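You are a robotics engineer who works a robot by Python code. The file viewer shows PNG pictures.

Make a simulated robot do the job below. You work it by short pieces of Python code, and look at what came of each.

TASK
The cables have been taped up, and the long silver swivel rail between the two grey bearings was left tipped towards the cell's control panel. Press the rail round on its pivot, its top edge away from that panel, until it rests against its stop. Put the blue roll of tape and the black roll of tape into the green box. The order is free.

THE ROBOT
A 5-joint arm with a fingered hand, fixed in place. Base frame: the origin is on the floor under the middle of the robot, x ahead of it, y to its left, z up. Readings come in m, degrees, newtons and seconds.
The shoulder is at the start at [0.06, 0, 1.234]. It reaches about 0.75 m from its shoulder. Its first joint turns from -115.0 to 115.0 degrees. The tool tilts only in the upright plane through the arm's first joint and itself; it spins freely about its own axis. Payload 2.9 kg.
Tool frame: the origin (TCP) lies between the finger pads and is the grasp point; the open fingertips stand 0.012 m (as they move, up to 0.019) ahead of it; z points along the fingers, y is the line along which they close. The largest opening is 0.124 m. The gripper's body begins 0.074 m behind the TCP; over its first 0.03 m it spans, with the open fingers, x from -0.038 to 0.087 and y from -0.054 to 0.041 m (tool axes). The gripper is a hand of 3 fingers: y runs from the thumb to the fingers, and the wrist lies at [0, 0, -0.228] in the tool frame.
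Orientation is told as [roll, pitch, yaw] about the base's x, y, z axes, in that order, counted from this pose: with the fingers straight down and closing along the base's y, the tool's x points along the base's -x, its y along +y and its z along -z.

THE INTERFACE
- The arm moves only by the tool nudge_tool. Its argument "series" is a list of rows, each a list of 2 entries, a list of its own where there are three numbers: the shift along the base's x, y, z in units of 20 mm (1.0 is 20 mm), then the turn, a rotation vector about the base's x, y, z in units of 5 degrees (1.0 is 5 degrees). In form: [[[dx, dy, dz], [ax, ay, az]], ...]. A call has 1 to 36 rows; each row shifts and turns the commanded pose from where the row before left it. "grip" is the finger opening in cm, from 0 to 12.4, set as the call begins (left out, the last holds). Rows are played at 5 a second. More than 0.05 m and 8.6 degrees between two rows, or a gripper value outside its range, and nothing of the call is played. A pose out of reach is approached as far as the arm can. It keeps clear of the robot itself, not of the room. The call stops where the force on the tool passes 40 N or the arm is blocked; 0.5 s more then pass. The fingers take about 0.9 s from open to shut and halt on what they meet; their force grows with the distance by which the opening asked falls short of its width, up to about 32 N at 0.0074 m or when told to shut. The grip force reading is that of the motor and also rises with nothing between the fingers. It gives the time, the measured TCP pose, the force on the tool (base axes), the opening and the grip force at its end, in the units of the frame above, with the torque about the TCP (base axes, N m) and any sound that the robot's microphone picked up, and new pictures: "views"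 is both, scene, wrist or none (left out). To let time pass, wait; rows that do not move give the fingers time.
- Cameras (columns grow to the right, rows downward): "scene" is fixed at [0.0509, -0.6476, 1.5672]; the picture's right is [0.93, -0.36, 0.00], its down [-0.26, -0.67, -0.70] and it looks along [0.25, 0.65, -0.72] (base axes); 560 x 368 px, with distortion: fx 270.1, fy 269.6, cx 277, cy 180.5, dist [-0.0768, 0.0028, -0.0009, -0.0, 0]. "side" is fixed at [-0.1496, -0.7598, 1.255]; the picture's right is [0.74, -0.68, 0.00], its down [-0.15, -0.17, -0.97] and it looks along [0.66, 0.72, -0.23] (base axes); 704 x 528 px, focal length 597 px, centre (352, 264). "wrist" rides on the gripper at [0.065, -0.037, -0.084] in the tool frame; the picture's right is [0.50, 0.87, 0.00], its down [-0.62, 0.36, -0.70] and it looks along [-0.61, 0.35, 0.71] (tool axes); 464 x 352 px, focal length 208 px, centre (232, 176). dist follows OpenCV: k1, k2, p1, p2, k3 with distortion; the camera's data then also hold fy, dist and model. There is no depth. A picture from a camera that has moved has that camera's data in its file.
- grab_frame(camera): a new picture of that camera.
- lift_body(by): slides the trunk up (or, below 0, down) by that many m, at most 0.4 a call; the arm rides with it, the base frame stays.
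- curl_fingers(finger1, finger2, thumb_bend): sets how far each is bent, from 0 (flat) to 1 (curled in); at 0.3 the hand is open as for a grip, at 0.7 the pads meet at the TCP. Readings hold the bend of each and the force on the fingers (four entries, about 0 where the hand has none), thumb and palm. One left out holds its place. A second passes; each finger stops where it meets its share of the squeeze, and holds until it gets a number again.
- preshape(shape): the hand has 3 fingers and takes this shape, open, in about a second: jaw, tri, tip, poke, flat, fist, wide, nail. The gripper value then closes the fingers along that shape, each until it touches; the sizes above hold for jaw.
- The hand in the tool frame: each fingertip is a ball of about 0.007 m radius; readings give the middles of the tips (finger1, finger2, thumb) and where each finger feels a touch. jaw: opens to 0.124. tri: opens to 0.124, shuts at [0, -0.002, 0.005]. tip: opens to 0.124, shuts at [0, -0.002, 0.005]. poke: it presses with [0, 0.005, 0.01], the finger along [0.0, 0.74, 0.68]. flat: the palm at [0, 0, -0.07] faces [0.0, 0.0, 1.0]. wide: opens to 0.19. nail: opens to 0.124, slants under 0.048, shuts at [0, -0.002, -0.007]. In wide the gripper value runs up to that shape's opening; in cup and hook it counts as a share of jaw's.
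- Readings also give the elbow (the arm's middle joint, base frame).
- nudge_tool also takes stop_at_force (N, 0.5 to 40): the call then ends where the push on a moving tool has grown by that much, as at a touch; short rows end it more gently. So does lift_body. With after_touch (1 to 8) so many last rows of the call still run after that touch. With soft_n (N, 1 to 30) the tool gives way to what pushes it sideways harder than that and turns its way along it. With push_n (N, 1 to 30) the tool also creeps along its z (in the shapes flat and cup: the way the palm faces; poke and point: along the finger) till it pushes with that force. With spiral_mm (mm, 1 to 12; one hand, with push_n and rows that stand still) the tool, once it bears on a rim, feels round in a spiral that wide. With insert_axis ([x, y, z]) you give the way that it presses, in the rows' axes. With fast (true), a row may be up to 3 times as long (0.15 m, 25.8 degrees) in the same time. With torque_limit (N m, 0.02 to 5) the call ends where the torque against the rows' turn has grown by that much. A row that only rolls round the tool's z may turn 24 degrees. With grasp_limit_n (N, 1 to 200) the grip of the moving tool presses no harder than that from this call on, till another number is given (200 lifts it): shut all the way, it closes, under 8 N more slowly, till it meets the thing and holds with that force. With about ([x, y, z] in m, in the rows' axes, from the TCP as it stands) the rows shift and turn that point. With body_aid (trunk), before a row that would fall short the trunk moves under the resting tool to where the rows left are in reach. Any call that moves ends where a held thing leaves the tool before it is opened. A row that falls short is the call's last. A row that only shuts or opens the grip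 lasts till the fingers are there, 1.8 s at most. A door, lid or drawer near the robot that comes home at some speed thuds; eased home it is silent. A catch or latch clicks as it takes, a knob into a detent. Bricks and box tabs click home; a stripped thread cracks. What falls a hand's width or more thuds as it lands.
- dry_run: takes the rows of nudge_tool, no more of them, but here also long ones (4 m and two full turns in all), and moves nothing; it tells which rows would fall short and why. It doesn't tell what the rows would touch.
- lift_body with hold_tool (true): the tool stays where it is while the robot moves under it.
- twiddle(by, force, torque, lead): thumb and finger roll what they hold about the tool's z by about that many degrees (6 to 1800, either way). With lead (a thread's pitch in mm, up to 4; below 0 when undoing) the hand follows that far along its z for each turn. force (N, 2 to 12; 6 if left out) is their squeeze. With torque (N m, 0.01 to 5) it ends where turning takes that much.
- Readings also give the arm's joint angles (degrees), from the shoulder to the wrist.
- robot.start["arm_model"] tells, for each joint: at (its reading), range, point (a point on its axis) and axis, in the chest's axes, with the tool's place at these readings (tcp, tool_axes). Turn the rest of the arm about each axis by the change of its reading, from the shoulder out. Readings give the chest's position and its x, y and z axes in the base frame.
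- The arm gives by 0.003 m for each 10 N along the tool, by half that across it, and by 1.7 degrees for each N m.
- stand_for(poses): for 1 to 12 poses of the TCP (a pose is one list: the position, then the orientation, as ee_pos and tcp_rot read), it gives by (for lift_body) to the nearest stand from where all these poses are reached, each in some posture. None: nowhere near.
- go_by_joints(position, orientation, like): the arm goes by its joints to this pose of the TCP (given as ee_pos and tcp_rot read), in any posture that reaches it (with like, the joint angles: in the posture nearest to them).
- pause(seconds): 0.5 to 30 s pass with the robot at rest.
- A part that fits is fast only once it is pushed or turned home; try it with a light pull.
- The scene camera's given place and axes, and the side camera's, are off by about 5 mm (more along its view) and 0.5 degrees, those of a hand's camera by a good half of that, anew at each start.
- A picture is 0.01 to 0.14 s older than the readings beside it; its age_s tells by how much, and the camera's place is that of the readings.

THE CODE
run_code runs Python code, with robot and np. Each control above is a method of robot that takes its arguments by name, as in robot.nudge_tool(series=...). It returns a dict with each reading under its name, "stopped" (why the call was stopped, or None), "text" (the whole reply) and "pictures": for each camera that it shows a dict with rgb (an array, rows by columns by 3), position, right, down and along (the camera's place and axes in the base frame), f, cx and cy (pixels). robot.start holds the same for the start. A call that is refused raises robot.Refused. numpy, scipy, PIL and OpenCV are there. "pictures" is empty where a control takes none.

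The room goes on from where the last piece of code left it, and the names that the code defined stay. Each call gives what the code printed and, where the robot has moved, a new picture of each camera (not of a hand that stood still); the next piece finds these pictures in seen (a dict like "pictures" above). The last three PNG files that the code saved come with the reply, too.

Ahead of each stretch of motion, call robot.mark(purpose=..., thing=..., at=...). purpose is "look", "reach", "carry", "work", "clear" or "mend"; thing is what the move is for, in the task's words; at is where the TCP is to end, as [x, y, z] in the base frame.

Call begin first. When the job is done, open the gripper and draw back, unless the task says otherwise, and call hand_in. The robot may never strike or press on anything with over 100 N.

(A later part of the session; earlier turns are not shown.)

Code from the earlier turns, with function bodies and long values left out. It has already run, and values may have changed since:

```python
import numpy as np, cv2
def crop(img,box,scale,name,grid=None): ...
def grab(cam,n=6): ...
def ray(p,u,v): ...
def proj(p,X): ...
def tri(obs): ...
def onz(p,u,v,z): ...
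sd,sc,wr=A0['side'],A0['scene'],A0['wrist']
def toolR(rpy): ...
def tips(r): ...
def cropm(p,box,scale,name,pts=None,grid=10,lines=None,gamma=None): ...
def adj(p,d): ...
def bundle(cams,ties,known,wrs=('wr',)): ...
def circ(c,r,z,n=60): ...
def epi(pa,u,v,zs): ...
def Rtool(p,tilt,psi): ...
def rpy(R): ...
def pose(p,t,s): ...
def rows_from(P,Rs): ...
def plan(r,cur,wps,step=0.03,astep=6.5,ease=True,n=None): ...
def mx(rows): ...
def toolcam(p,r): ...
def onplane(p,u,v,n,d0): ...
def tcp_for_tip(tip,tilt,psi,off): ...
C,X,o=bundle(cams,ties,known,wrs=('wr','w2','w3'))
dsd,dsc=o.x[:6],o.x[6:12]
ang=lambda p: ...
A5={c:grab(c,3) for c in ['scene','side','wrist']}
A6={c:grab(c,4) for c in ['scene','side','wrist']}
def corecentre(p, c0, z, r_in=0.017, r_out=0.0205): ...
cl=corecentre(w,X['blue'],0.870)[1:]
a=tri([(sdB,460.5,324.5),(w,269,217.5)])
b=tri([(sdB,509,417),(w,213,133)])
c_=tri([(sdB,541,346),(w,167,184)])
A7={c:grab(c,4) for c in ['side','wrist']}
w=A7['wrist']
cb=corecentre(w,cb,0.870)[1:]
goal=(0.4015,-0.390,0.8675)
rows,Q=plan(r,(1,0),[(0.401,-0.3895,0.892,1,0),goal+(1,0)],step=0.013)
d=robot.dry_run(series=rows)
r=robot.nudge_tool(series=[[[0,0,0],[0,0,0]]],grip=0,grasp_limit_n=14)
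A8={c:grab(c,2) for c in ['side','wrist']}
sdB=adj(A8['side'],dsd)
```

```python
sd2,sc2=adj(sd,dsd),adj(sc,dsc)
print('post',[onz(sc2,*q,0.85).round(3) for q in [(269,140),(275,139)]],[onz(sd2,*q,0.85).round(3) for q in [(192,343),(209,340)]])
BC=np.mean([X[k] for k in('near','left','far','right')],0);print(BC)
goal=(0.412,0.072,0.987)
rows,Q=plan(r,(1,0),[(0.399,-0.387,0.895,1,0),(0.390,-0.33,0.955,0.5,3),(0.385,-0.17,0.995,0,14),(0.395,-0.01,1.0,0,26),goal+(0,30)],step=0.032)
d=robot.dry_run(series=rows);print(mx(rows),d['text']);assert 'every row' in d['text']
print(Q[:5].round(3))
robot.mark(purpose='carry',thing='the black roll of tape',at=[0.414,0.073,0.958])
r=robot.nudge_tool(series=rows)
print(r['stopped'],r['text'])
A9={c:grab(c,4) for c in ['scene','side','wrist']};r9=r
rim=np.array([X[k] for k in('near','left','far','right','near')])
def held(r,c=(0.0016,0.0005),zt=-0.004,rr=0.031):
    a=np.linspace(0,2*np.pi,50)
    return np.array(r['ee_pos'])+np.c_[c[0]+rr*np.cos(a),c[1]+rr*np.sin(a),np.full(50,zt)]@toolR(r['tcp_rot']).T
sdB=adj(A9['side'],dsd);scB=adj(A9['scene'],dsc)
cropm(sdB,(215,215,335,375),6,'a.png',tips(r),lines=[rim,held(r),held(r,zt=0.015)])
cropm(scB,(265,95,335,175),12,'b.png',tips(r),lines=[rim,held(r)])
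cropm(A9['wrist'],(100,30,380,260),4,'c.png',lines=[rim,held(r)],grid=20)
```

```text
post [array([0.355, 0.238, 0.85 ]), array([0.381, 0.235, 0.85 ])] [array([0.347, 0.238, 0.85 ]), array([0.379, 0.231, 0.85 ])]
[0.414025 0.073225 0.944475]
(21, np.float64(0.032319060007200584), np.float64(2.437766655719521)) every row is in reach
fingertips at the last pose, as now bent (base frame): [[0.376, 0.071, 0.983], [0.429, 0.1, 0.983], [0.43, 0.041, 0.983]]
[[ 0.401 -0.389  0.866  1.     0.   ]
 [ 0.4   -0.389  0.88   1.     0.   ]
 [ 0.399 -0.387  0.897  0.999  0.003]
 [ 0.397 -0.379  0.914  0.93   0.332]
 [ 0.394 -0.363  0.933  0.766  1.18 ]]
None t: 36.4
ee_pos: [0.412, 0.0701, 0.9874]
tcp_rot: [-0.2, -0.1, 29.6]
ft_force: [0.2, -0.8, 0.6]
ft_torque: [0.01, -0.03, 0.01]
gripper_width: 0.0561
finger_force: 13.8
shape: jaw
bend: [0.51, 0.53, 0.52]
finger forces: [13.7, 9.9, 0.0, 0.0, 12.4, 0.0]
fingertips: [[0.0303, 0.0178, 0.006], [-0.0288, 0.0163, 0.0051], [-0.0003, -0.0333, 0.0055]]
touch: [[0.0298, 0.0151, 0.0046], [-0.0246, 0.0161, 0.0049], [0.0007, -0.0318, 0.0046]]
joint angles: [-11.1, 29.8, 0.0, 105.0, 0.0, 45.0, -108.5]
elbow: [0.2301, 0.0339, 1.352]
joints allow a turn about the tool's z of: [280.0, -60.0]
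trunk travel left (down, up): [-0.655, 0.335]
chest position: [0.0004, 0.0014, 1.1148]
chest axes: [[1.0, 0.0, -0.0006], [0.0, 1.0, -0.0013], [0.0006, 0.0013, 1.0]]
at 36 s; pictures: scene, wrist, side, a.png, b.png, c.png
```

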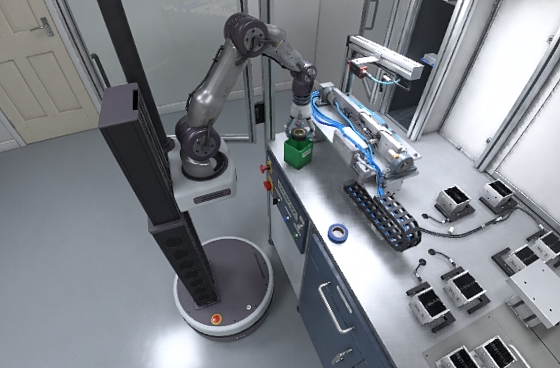

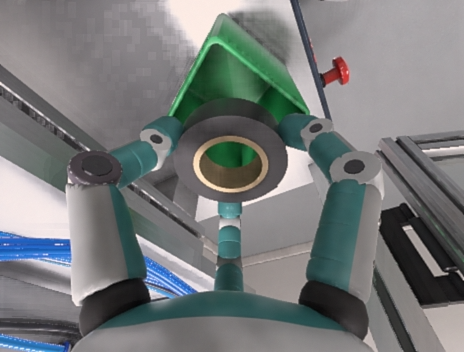

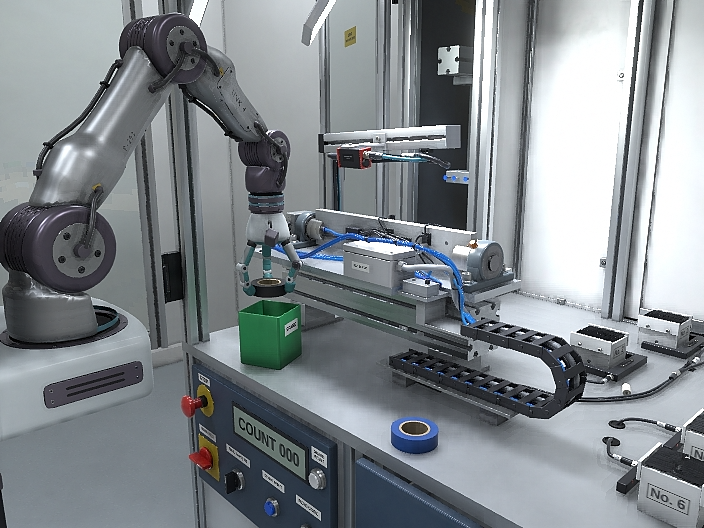

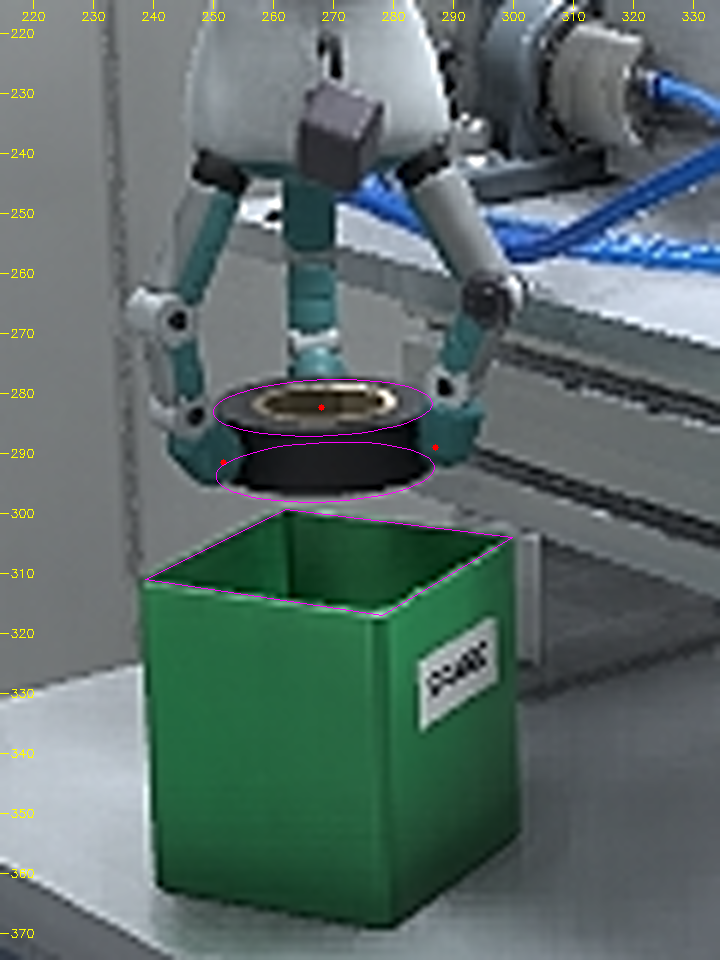

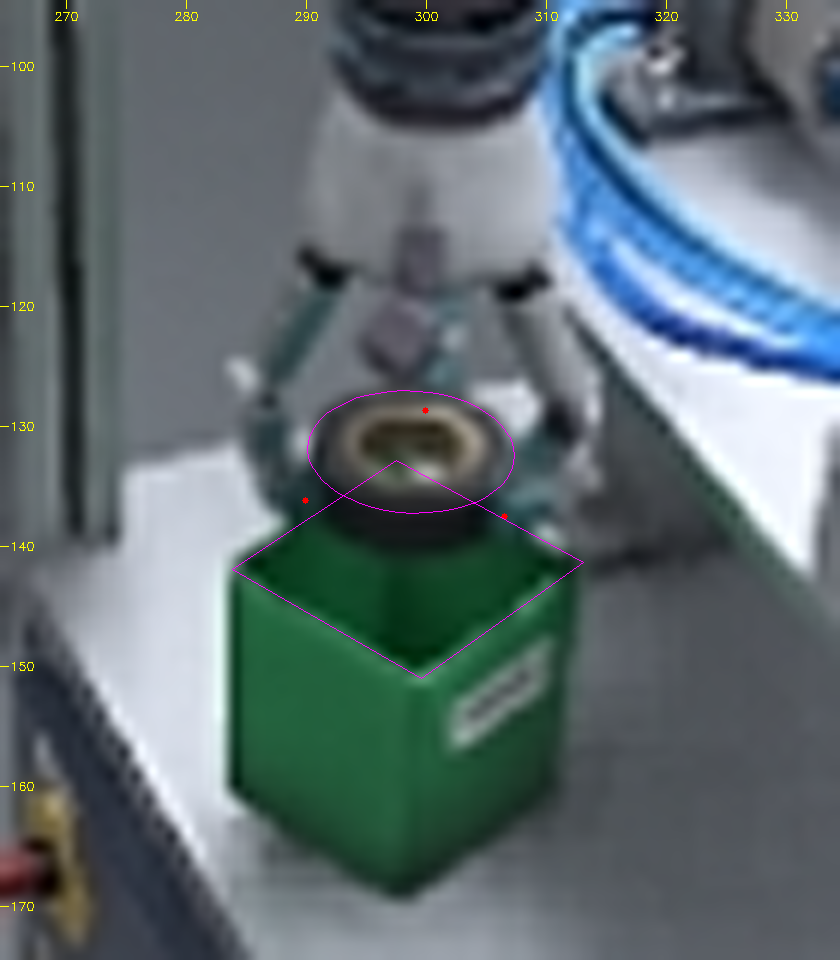

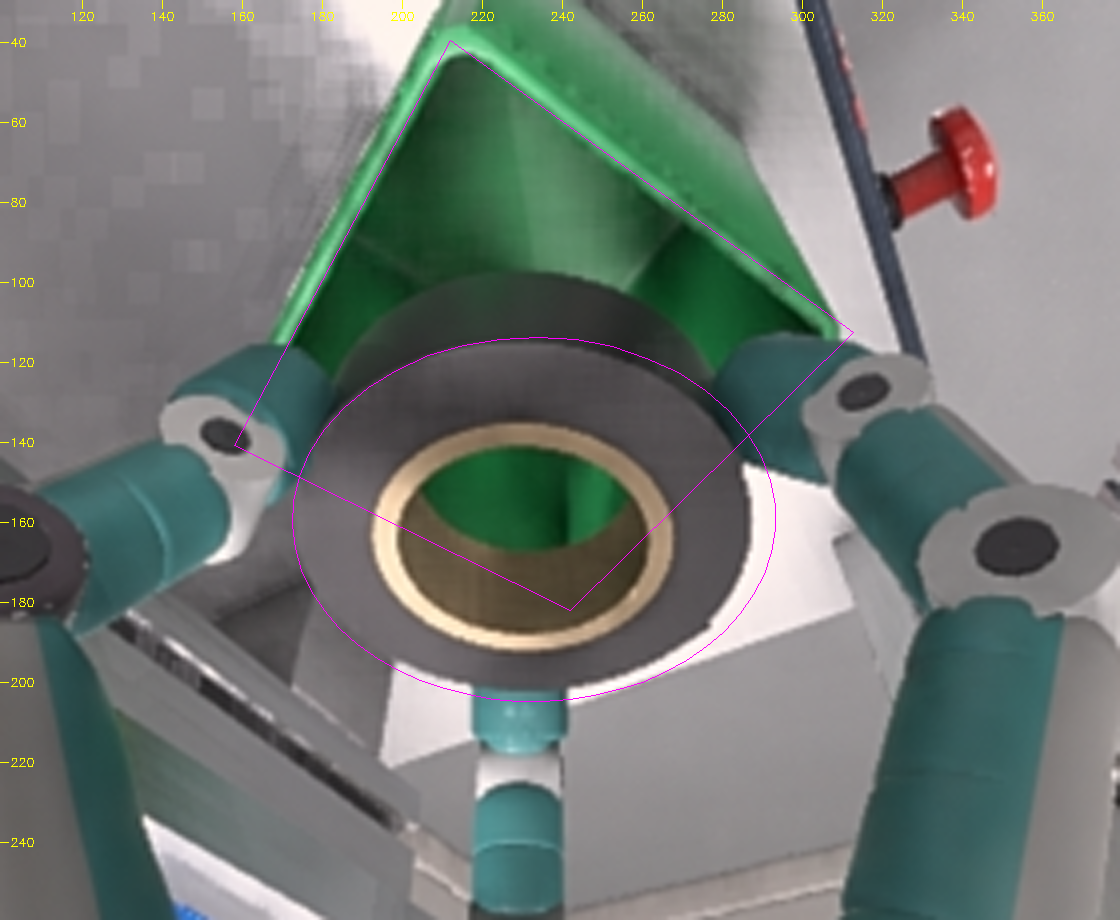

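```python
goal=(0.4150,0.0733,0.9585)
rows,Q=plan(r,(0,30),[(0.4147,0.073,0.972,0,30),goal+(0,30)],step=0.007)
print(mx(rows))
robot.mark(purpose='carry',thing='the black roll of tape',at=list(goal))
r=robot.nudge_tool(series=rows,stop_at_force=3)
print(r['stopped'],r['text'])
A10={c:grab(c,4) for c in ['scene','side','wrist']};r10=r
sdB=adj(A10['side'],dsd);scB=adj(A10['scene'],dsc)
cropm(sdB,(225,265,315,345),11,'a.png',tips(r))
cropm(scB,(275,115,325,165),16,'b.png',tips(r))
cropm(A10['wrist'],(100,30,380,260),4,'c.png',lines=[rim],grid=20)
```

```text
(6, np.float64(0.005945382625711529), np.float64(0.458409656429603))
None t: 38.2
ee_pos: [0.4158, 0.0742, 0.9568]
tcp_rot: [0.1, 0.3, 30.2]
ft_force: [0.4, -0.1, -0.3]
ft_torque: [-0.02, 0.02, -0.01]
gripper_width: 0.0557
finger_force: 14.2
shape: jaw
bend: [0.51, 0.53, 0.52]
finger forces: [13.8, 8.5, 0.1, 0.0, 13.5, 0.0]
fingertips: [[0.0303, 0.0178, 0.006], [-0.0291, 0.0171, 0.0056], [-0.0003, -0.0333, 0.0055]]
touch: [[0.0298, 0.0155, 0.0051], [-0.0252, 0.0155, 0.0048], [0.0011, -0.0309, 0.0047]]
joint angles: [-11.5, 34.5, 0.0, 105.6, 0.0, 40.3, -108.6]
elbow: [0.25, 0.0376, 1.3383]
joints allow a turn about the tool's z of: [280.0, -60.0]
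trunk travel left (down, up): [-0.655, 0.335]
chest position: [0.0005, 0.0015, 1.1148]
chest axes: [[1.0, 0.0, -0.0007], [0.0, 1.0, -0.0014], [0.0007, 0.0014, 1.0]]
at 38 s; pictures: scene, wrist, side, a.png, b.png, c.png
```

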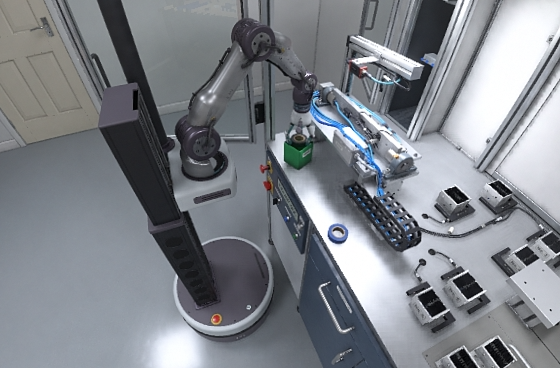

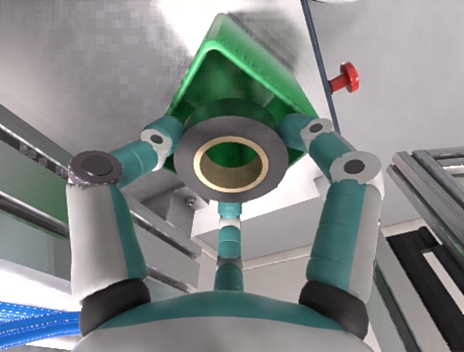

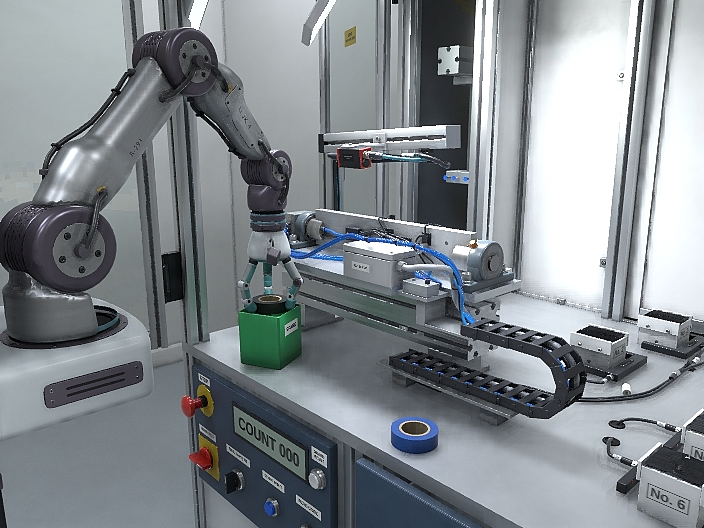

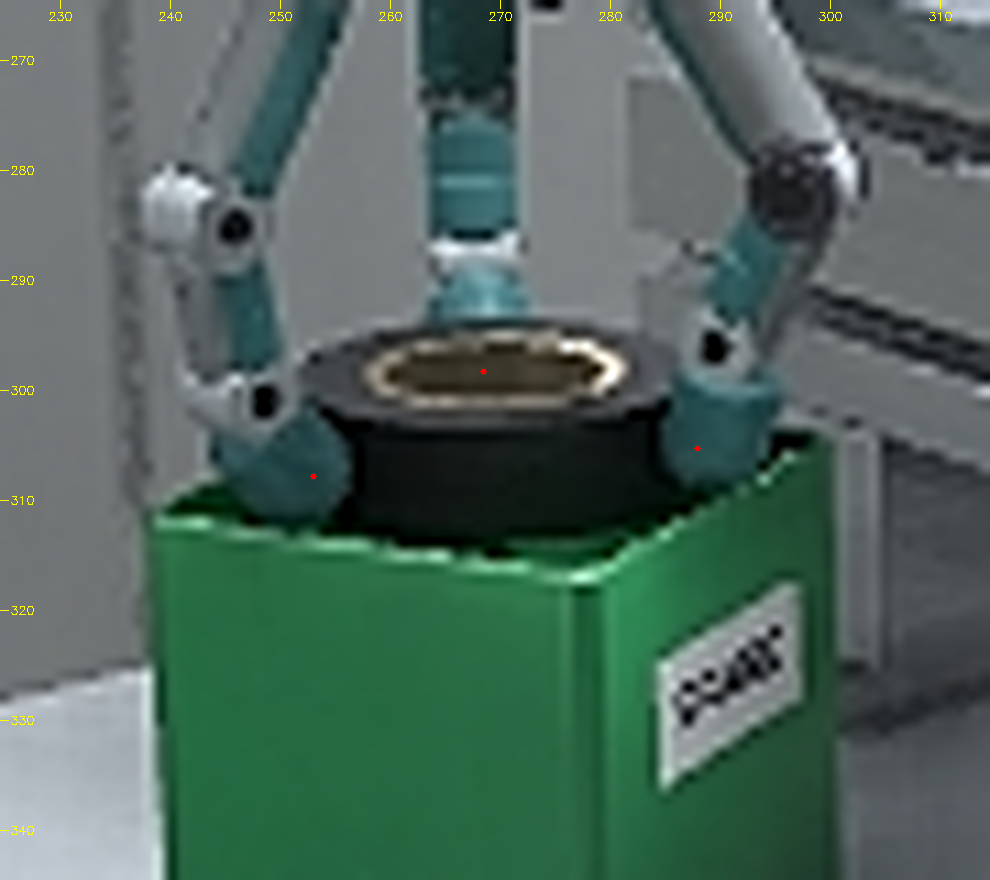

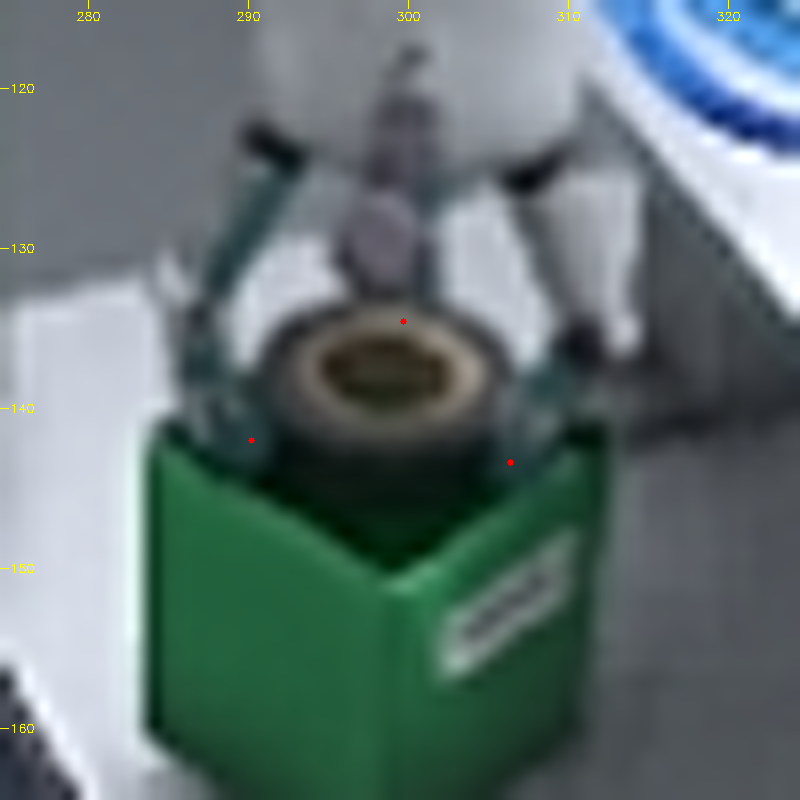

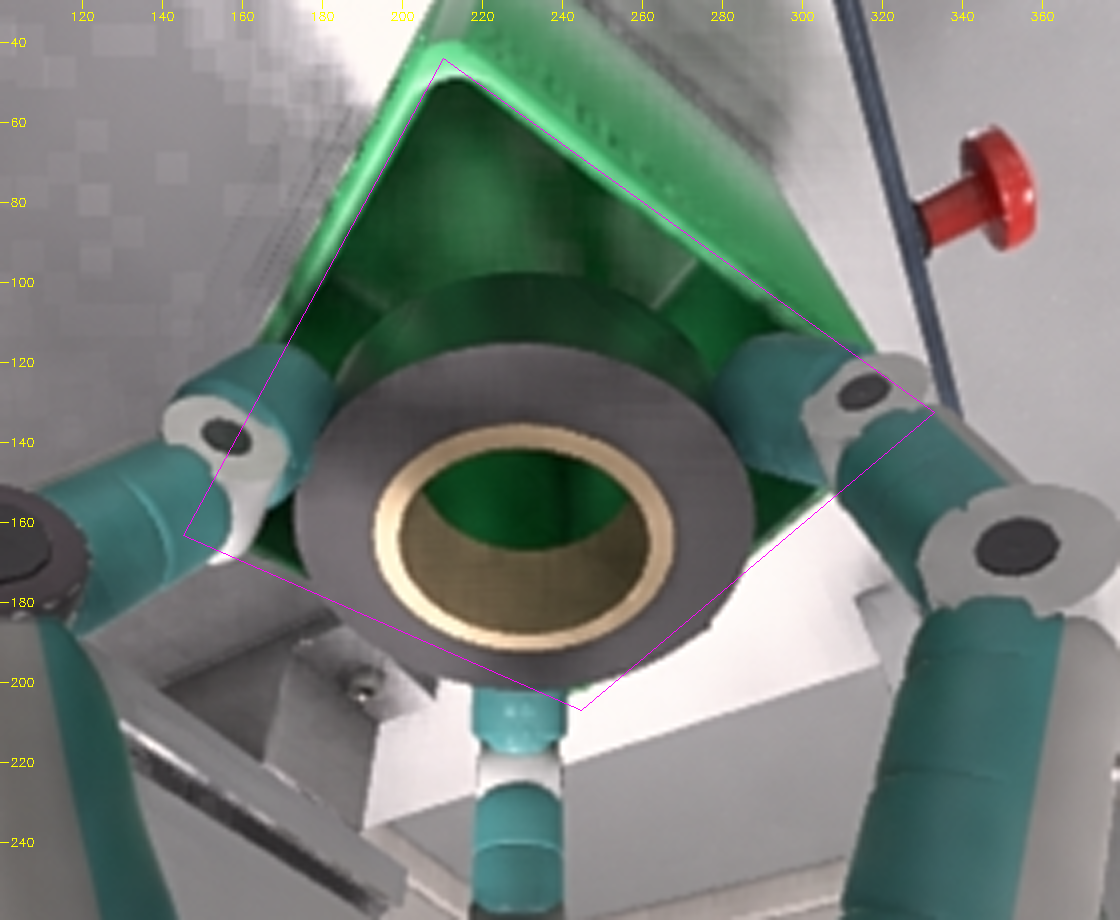

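```python
robot.mark(purpose='clear',thing='the black roll of tape',at=[0.412,0.072,0.99])
Z=[[0,0,0],[0,0,0]]
rows=[Z,Z,[[0,0,0.3],[0,0,0]],[[-0.05,-0.05,0.65],[0,0,0]],[[-0.1,-0.1,0.7],[0,0,0]]]
r=robot.nudge_tool(series=rows,grip=6.7)
print(r['stopped'],r['text'])
A11={c:grab(c,4) for c in ['scene','side','wrist']};r11=r
sdB=adj(A11['side'],dsd);scB=adj(A11['scene'],dsc)
cropm(sdB,(215,255,325,375),7,'a.png',lines=[rim])
cropm(A11['wrist'],(100,0,380,240),4,'c.png',lines=[rim],grid=20,gamma=0.7)
```

```text
None t: 40.3
ee_pos: [0.4125, 0.0708, 0.9927]
tcp_rot: [-0.1, 0.4, 30.1]
ft_force: [-0.2, 0.7, 0.5]
ft_torque: [0.0, -0.03, -0.01]
gripper_width: 0.0667
finger_force: 0.1
shape: jaw
bend: [0.48, 0.49, 0.49]
finger forces: [0.0, 0.0, 0.1, 0.0, 0.0, 0.0]
fingertips: [[0.0352, 0.0198, 0.0045], [-0.0349, 0.0192, 0.0047], [-0.0006, -0.04, 0.0048]]
joint angles: [-11.3, 29.6, 0.0, 104.4, 0.0, 46.3, -108.9]
elbow: [0.231, 0.0325, 1.3539]
joints allow a turn about the tool's z of: [280.0, -60.0]
trunk travel left (down, up): [-0.655, 0.335]
chest position: [0.0002, 0.0014, 1.1148]
chest axes: [[1.0, 0.0, -0.0005], [0.0, 1.0, -0.0013], [0.0005, 0.0013, 1.0]]
at 40 s; pictures: scene, wrist, side, a.png, c.png
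```

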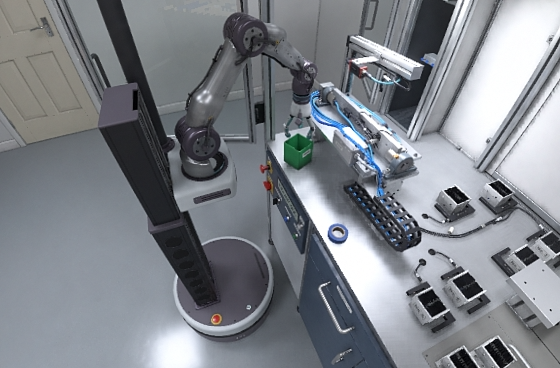

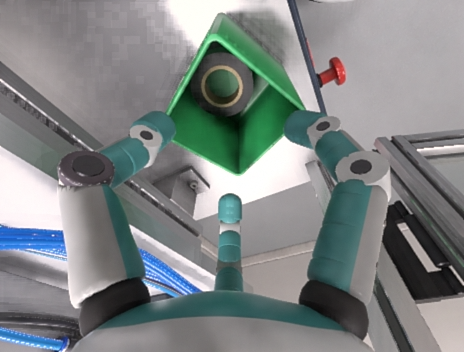

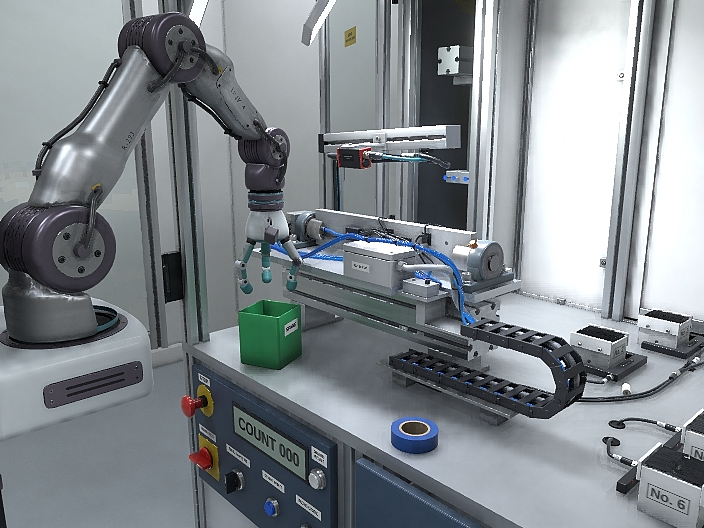

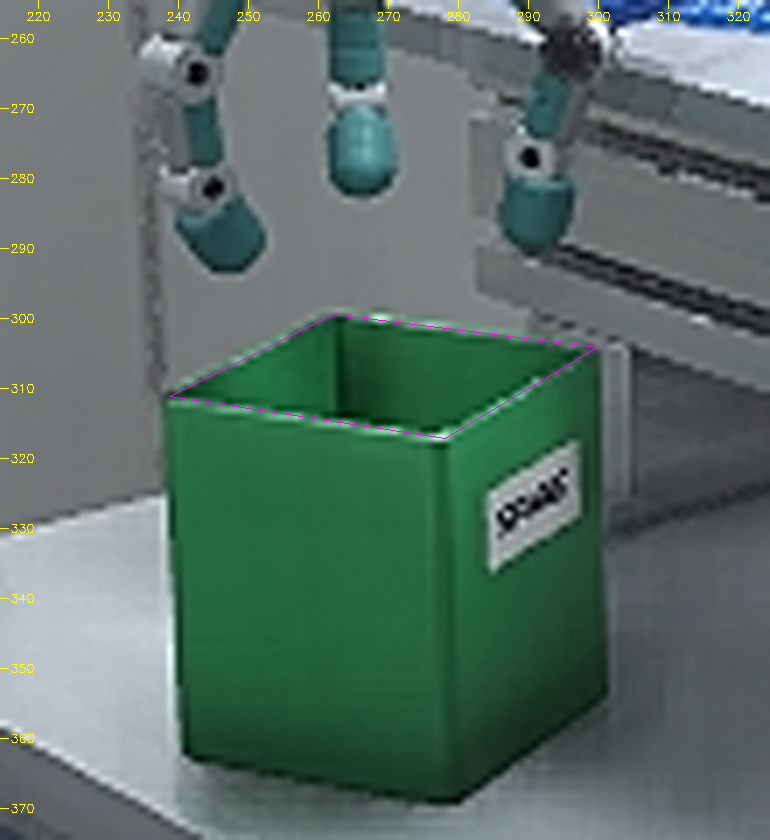

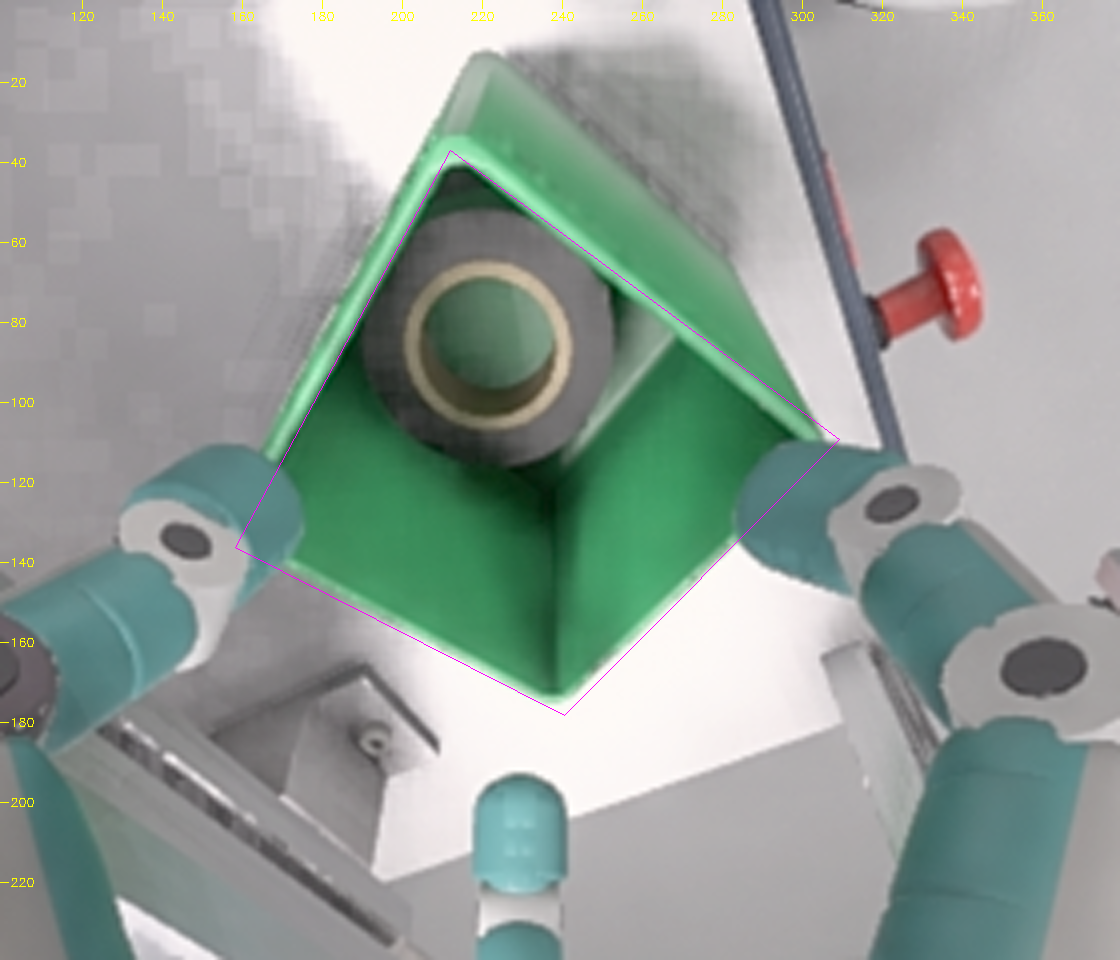

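```python
goal=(0.3878,-0.2893,0.869)
rows1,Q=plan(r,(0,30),[(0.393,-0.03,0.995,0,23),(0.386,-0.20,0.965,0,8),(0.3875,-0.280,0.922,0,1),(0.3878,-0.2893,0.897,0,0)],step=0.032)
rc=dict(ee_pos=Q[-1,:3],tcp_rot=rpy(Rtool(Q[-1,:3],0,0)))
rows2,Q2=plan(rc,(0,0),[goal+(0,0)],step=0.011,ease=False)
rows=rows1+rows2
d=robot.dry_run(series=rows);print(mx(rows),d['text']);assert 'every row' in d['text']
robot.mark(purpose='reach',thing='the blue roll of tape',at=list(goal))
r=robot.nudge_tool(series=rows,grip=8.6)
print(r['stopped'],r['text'])
assert r['stopped'] is None and np.linalg.norm(r['ft_force'])<3 and np.linalg.norm(np.array(r['ee_pos'])-goal)<0.005
r=robot.nudge_tool(series=[Z],grip=0,grasp_limit_n=14)
print(r['stopped'],r['text'])
A12={c:grab(c,2) for c in ['side','wrist']};r12=r
sdB=adj(A12['side'],dsd)
cropm(sdB,(350,360,490,470),7,'b.png',tips(r))
```

```text
(19, np.float64(0.031163431339940435), np.float64(2.777932911922056)) every row is in reach
fingertips at the last pose, as now bent (base frame): [[0.353, -0.269, 0.863], [0.423, -0.269, 0.863], [0.388, -0.329, 0.863]]
None t: 44.6
ee_pos: [0.3876, -0.2896, 0.8689]
tcp_rot: [0.0, 0.2, 0.4]
ft_force: [0.4, 0.6, 0.6]
ft_torque: [-0.02, 0.0, 0.0]
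gripper_width: 0.0834
finger_force: 0.1
shape: jaw
bend: [0.42, 0.42, 0.43]
finger forces: [0.1, 0.1, 0.0, 0.0, 0.0, 0.0]
fingertips: [[0.0433, 0.0254, 0.0033], [-0.0425, 0.0245, 0.0052], [-0.0005, -0.0497, 0.0047]]
joint angles: [41.5, 56.9, 0.0, 82.2, 0.0, 40.9, -131.8]
elbow: [0.2567, -0.1748, 1.2464]
joints allow a turn about the tool's z of: [300.0, -40.0]
trunk travel left (down, up): [-0.655, 0.335]
chest position: [0.0009, 0.0014, 1.1147]
chest axes: [[1.0, 0.0, -0.0007], [0.0, 1.0, 0.0002], [0.0007, -0.0002, 1.0]]
None t: 47.1
ee_pos: [0.3887, -0.2882, 0.8695]
tcp_rot: [0.0, 0.2, 0.4]
ft_force: [-0.4, 0.4, -0.4]
mean force: [0.04, 0.03, 0.01]
ft_torque: [-0.01, 0.0, -0.03]
gripper_width: 0.0583
finger_force: 14.2
shape: jaw
bend: [0.55, 0.54, 0.49]
finger forces: [10.6, 10.6, 0.0, 0.1, 9.4, 0.0]
fingertips: [[0.0267, 0.0148, 0.0043], [-0.027, 0.016, 0.0032], [-0.0006, -0.0396, 0.0042]]
touch: [[0.0231, 0.0132, 0.0041], [-0.0245, 0.0143, 0.0043], [0.0005, -0.0356, 0.0049]]
joint angles: [41.4, 56.9, 0.0, 82.3, 0.0, 40.9, -131.7]
elbow: [0.2569, -0.1743, 1.2451]
joints allow a turn about the tool's z of: [300.0, -40.0]
trunk travel left (down, up): [-0.655, 0.335]
chest position: [0.0009, 0.0014, 1.1147]
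chest axes: [[1.0, 0.0, -0.0007], [0.0, 1.0, 0.0002], [0.0007, -0.0002, 1.0]]
at 47 s; pictures: scene, wrist, side, b.png
```

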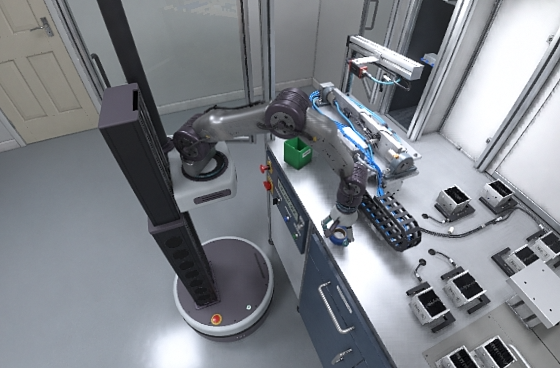

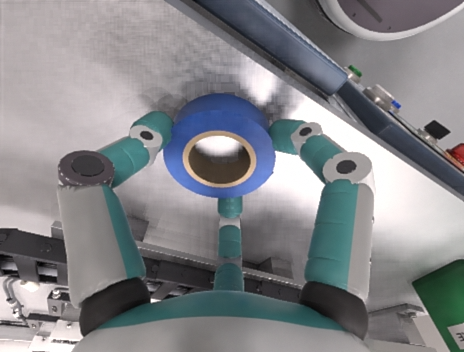

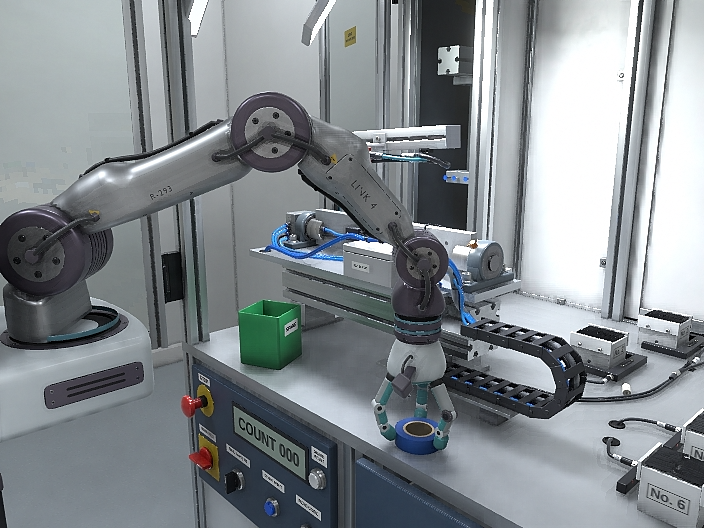

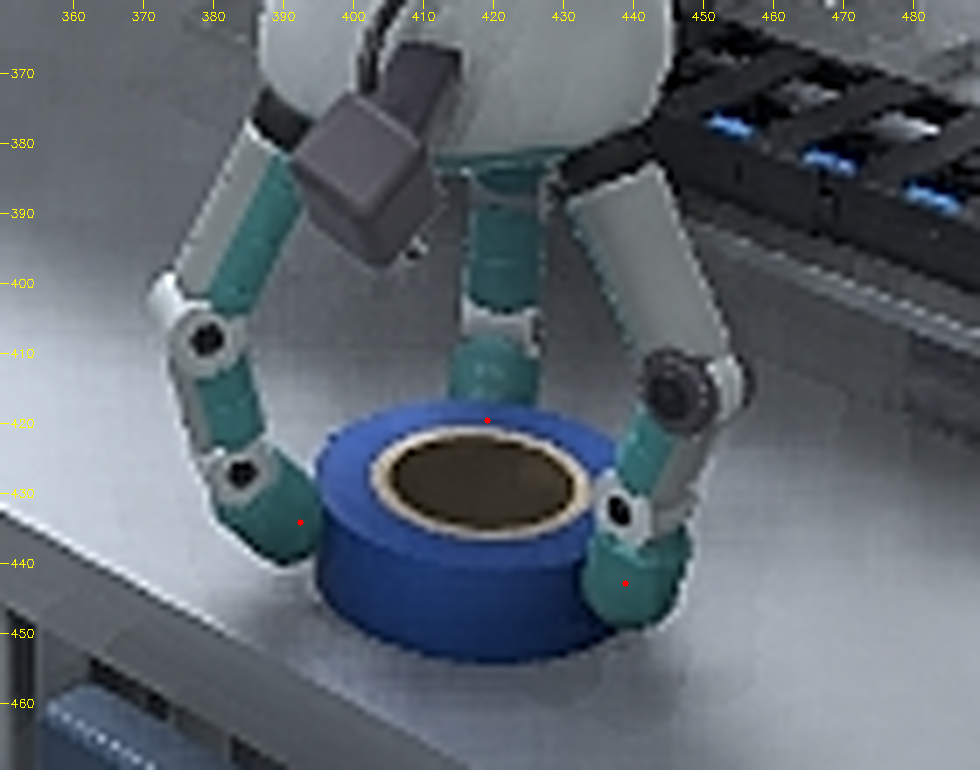

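```python
def rollc(r):
    t=np.array(r['fingertips'])[:,:2]
    A=2*(t[1:]-t[0]);b=(t[1:]**2).sum(1)-(t[0]**2).sum()
    c=np.linalg.solve(A,b);return c,np.linalg.norm(t[0]-c)
print(rollc(r10),rollc(r))
tgt=np.array([0.4142,0.0733])
c,_=rollc(r);g2=tgt-(Rtool([.41,.07,1],0,30)@np.r_[c,0])[:2];print(g2)
rows,Q=plan(r,(0,0),[(0.388,-0.287,0.898,0,0),(0.385,-0.235,0.955,0,4),(0.385,-0.11,0.995,0,15),(0.397,0.01,1.0,0,26),(g2[0],g2[1],0.984,0,30)],step=0.030)
d=robot.dry_run(series=rows);print(mx(rows),d['text']);assert 'every row' in d['text']
robot.mark(purpose='carry',thing='the blue roll of tape',at=[round(float(g2[0]),3),round(float(g2[1]),3),0.958])
r=robot.nudge_tool(series=rows)
print(r['stopped'],r['text'])
assert r['stopped'] is None and r['finger_force']>8
c,R_=rollc(r);assert abs(R_-0.034)<0.002
g2=tgt-(Rtool([.41,.07,1],0,30)@np.r_[c,0])[:2];print(g2)
rows,Q=plan(r,(0,30),[(g2[0],g2[1],0.971,0,30),(g2[0],g2[1],0.9585,0,30)],step=0.007)
r=robot.nudge_tool(series=rows,stop_at_force=3)
print(r['stopped'],r['text'])
A13={c:grab(c,4) for c in ['scene','side','wrist']};r13=r
print('roll centre',np.array(r['ee_pos'])+toolR(r['tcp_rot'])@np.r_[rollc(r)[0],0])
sdB=adj(A13['side'],dsd);scB=adj(A13['scene'],dsc)
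cropm(sdB,(225,265,315,345),11,'a.png',tips(r))
cropm(scB,(275,115,325,165),16,'b.png',tips(r))
cropm(A13['wrist'],(100,30,380,260),4,'c.png',lines=[rim],grid=20)
```

```text
(array([0.00079674, 0.00075528]), np.float64(0.034072934988856926)) (array([-0.00061795, -0.0055409 ]), np.float64(0.034059106165620585))
[0.41089439 0.07778958]
(18, np.float64(0.030775917461965313), np.float64(2.793893432152256)) every row is in reach
fingertips at the last pose, as now bent (base frame): [[0.38, 0.077, 0.979], [0.425, 0.104, 0.979], [0.43, 0.042, 0.978]]
None t: 51.9
ee_pos: [0.4091, 0.0748, 0.9835]
tcp_rot: [-0.1, 0.0, 29.7]
ft_force: [-0.1, 0.0, 0.2]
ft_torque: [0.0, -0.04, 0.01]
gripper_width: 0.0583
finger_force: 14.3
shape: jaw
bend: [0.55, 0.54, 0.49]
finger forces: [10.8, 11.3, 0.1, 0.0, 10.0, 0.0]
fingertips: [[0.0267, 0.0148, 0.0043], [-0.027, 0.016, 0.0032], [-0.0006, -0.0396, 0.0042]]
touch: [[0.0232, 0.0121, 0.0038], [-0.0241, 0.0136, 0.0036], [-0.0003, -0.036, 0.0052]]
joint angles: [-12.1, 30.2, 0.0, 106.3, 0.0, 43.4, -107.7]
elbow: [0.2302, 0.0377, 1.3532]
joints allow a turn about the tool's z of: [280.0, -60.0]
trunk travel left (down, up): [-0.655, 0.335]
chest position: [0.001, 0.0031, 1.1158]
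chest axes: [[1.0, 0.0, -0.0006], [0.0, 1.0, -0.0014], [0.0006, 0.0014, 1.0]]
[0.41089439 0.07778958]
None t: 53.5
ee_pos: [0.4123, 0.0794, 0.9581]
tcp_rot: [-0.1, 0.1, 29.7]
ft_force: [0.0, -1.0, 0.2]
ft_torque: [0.04, -0.01, 0.0]
gripper_width: 0.0581
finger_force: 13.4
shape: jaw
bend: [0.55, 0.54, 0.49]
finger forces: [10.5, 11.0, 0.0, 0.0, 9.8, 0.0]
fingertips: [[0.0267, 0.0148, 0.0043], [-0.027, 0.016, 0.0032], [-0.0006, -0.0396, 0.0042]]
touch: [[0.0228, 0.0123, 0.0042], [-0.0246, 0.014, 0.0038], [-0.0004, -0.0362, 0.0051]]
joint angles: [-12.5, 33.7, 0.0, 107.0, 0.0, 39.2, -107.3]
elbow: [0.2435, 0.0396, 1.3397]
joints allow a turn about the tool's z of: [280.0, -60.0]
trunk travel left (down, up): [-0.655, 0.335]
chest position: [0.001, 0.0032, 1.1158]
chest axes: [[1.0, 0.0, -0.0006], [0.0, 1.0, -0.0014], [0.0006, 0.0014, 1.0]]
roll centre [0.41558207 0.07489319 0.95810859]
at 54 s; pictures: scene, wrist, side, a.png, b.png, c.png
```

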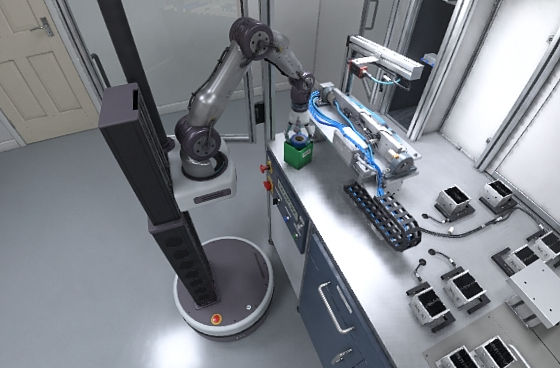

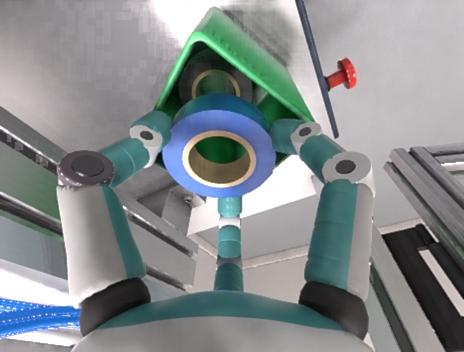

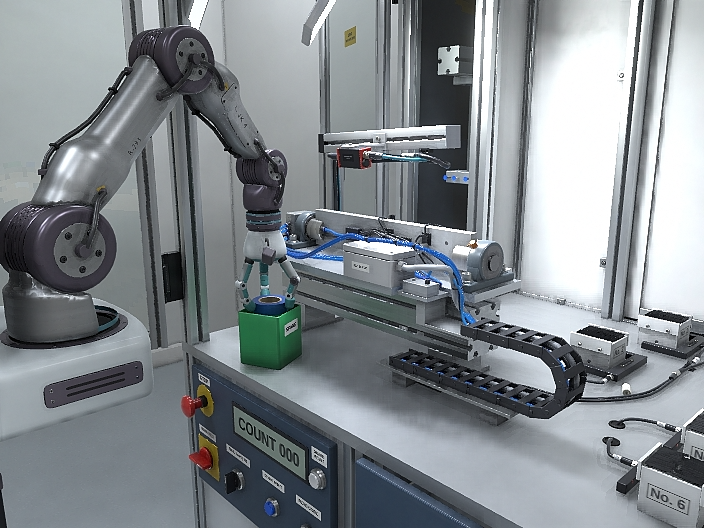

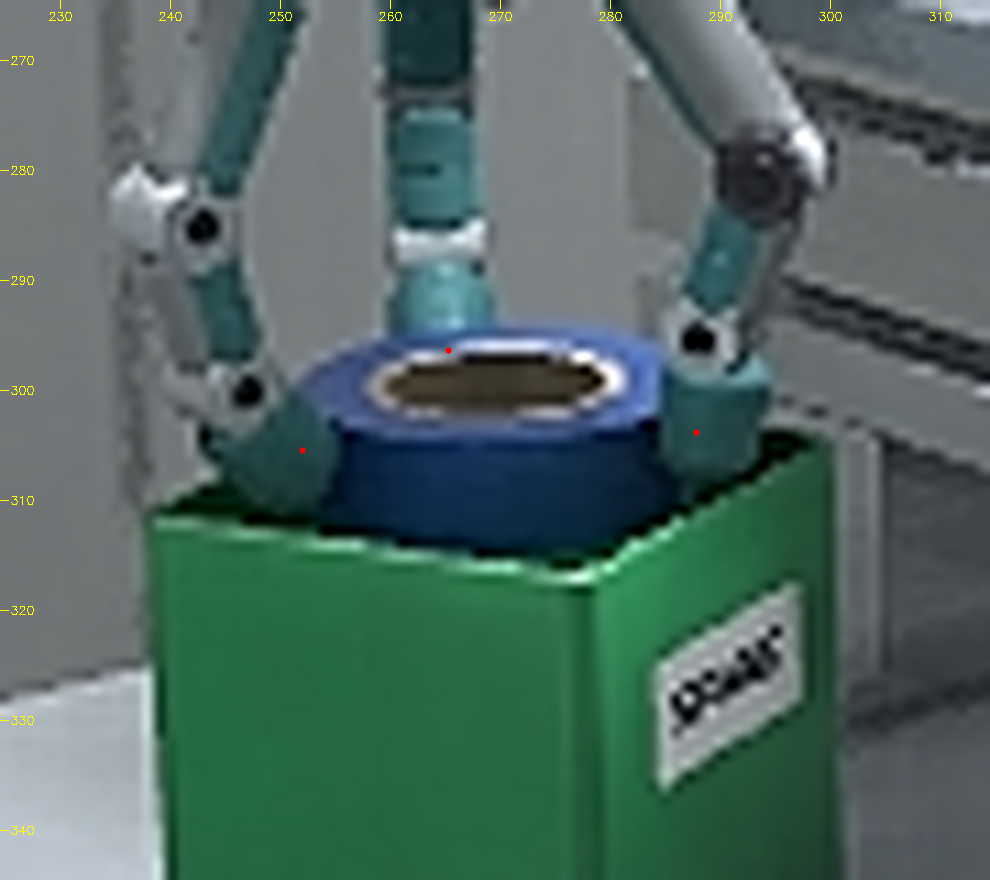

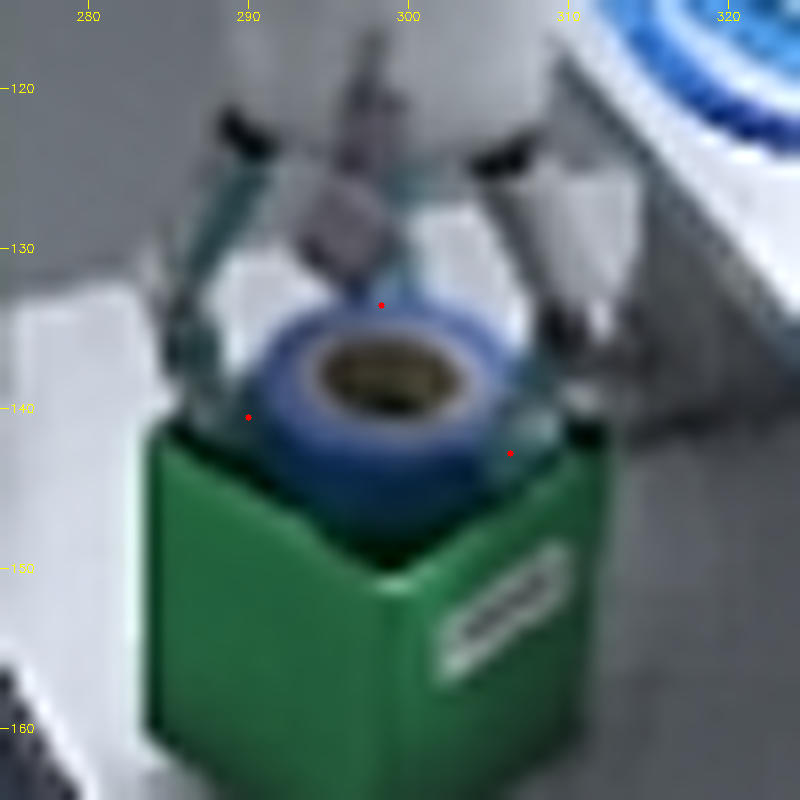

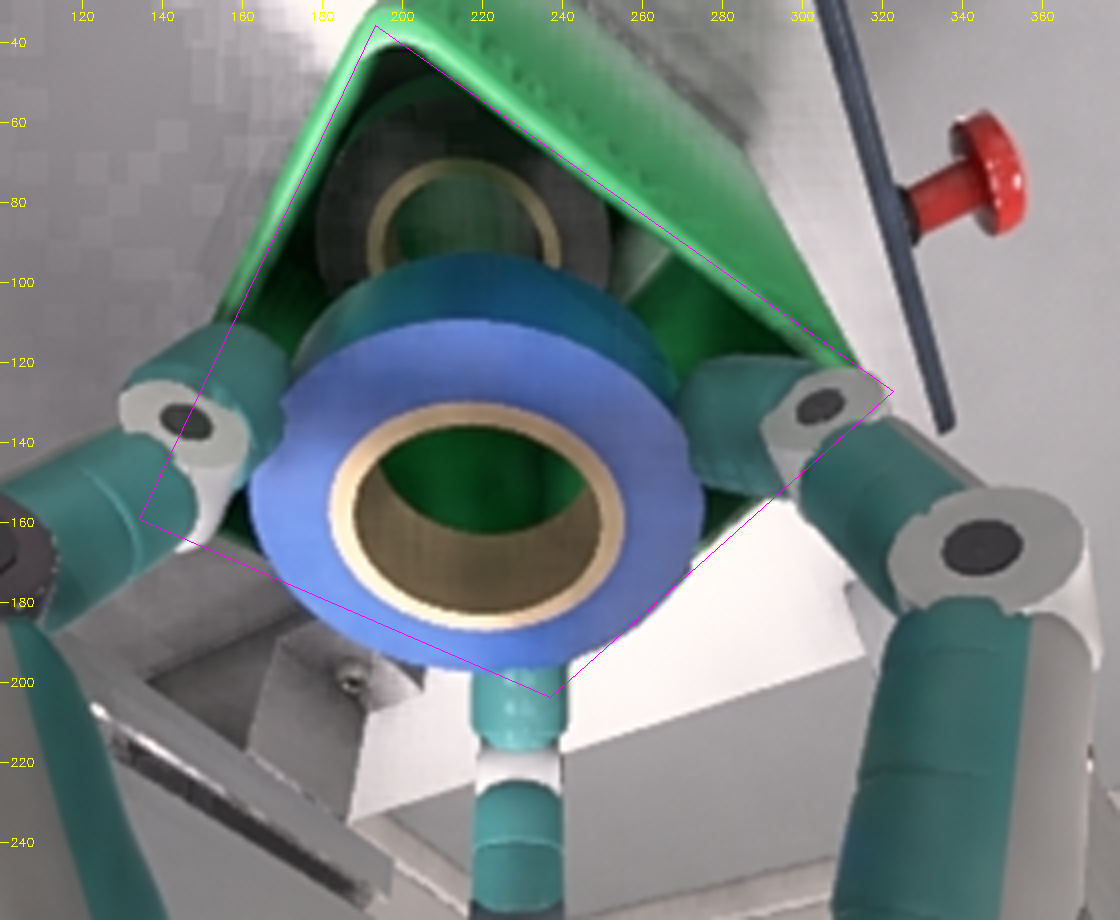

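```python
robot.mark(purpose='clear',thing='the blue roll of tape',at=[0.409,0.076,0.995])
rows=[Z,Z,[[0,0,0.3],[0,0,0]],[[-0.05,-0.05,0.7],[0,0,0]],[[-0.1,-0.1,0.8],[0,0,0]]]
r=robot.nudge_tool(series=rows,grip=7.4)
print(r['stopped'],r['text'])
A14={c:grab(c,4) for c in ['scene','side','wrist']}
sdB=adj(A14['side'],dsd)
cropm(sdB,(215,255,325,375),7,'a.png',lines=[rim])
cropm(A14['wrist'],(100,0,380,240),4,'c.png',grid=20,gamma=0.7)
```

```text
None t: 55.6
ee_pos: [0.4087, 0.0783, 0.995]
tcp_rot: [-0.1, 0.0, 29.7]
ft_force: [1.1, 0.4, 0.5]
ft_torque: [0.03, -0.03, 0.0]
gripper_width: 0.0738
finger_force: 0.1
shape: jaw
bend: [0.46, 0.46, 0.46]
finger forces: [0.1, 0.0, 0.0, 0.0, 0.0, 0.0]
fingertips: [[0.0374, 0.0226, 0.0051], [-0.0383, 0.0216, 0.0053], [0.0001, -0.0442, 0.0051]]
joint angles: [-12.3, 28.6, 0.0, 105.5, 0.0, 45.7, -107.4]
elbow: [0.2259, 0.036, 1.3574]
joints allow a turn about the tool's z of: [280.0, -60.0]
trunk travel left (down, up): [-0.655, 0.335]
chest position: [0.0008, 0.0031, 1.1158]
chest axes: [[1.0, 0.0, -0.0004], [0.0, 1.0, -0.0013], [0.0004, 0.0013, 1.0]]
at 56 s; pictures: scene, wrist, side, a.png, c.png
```

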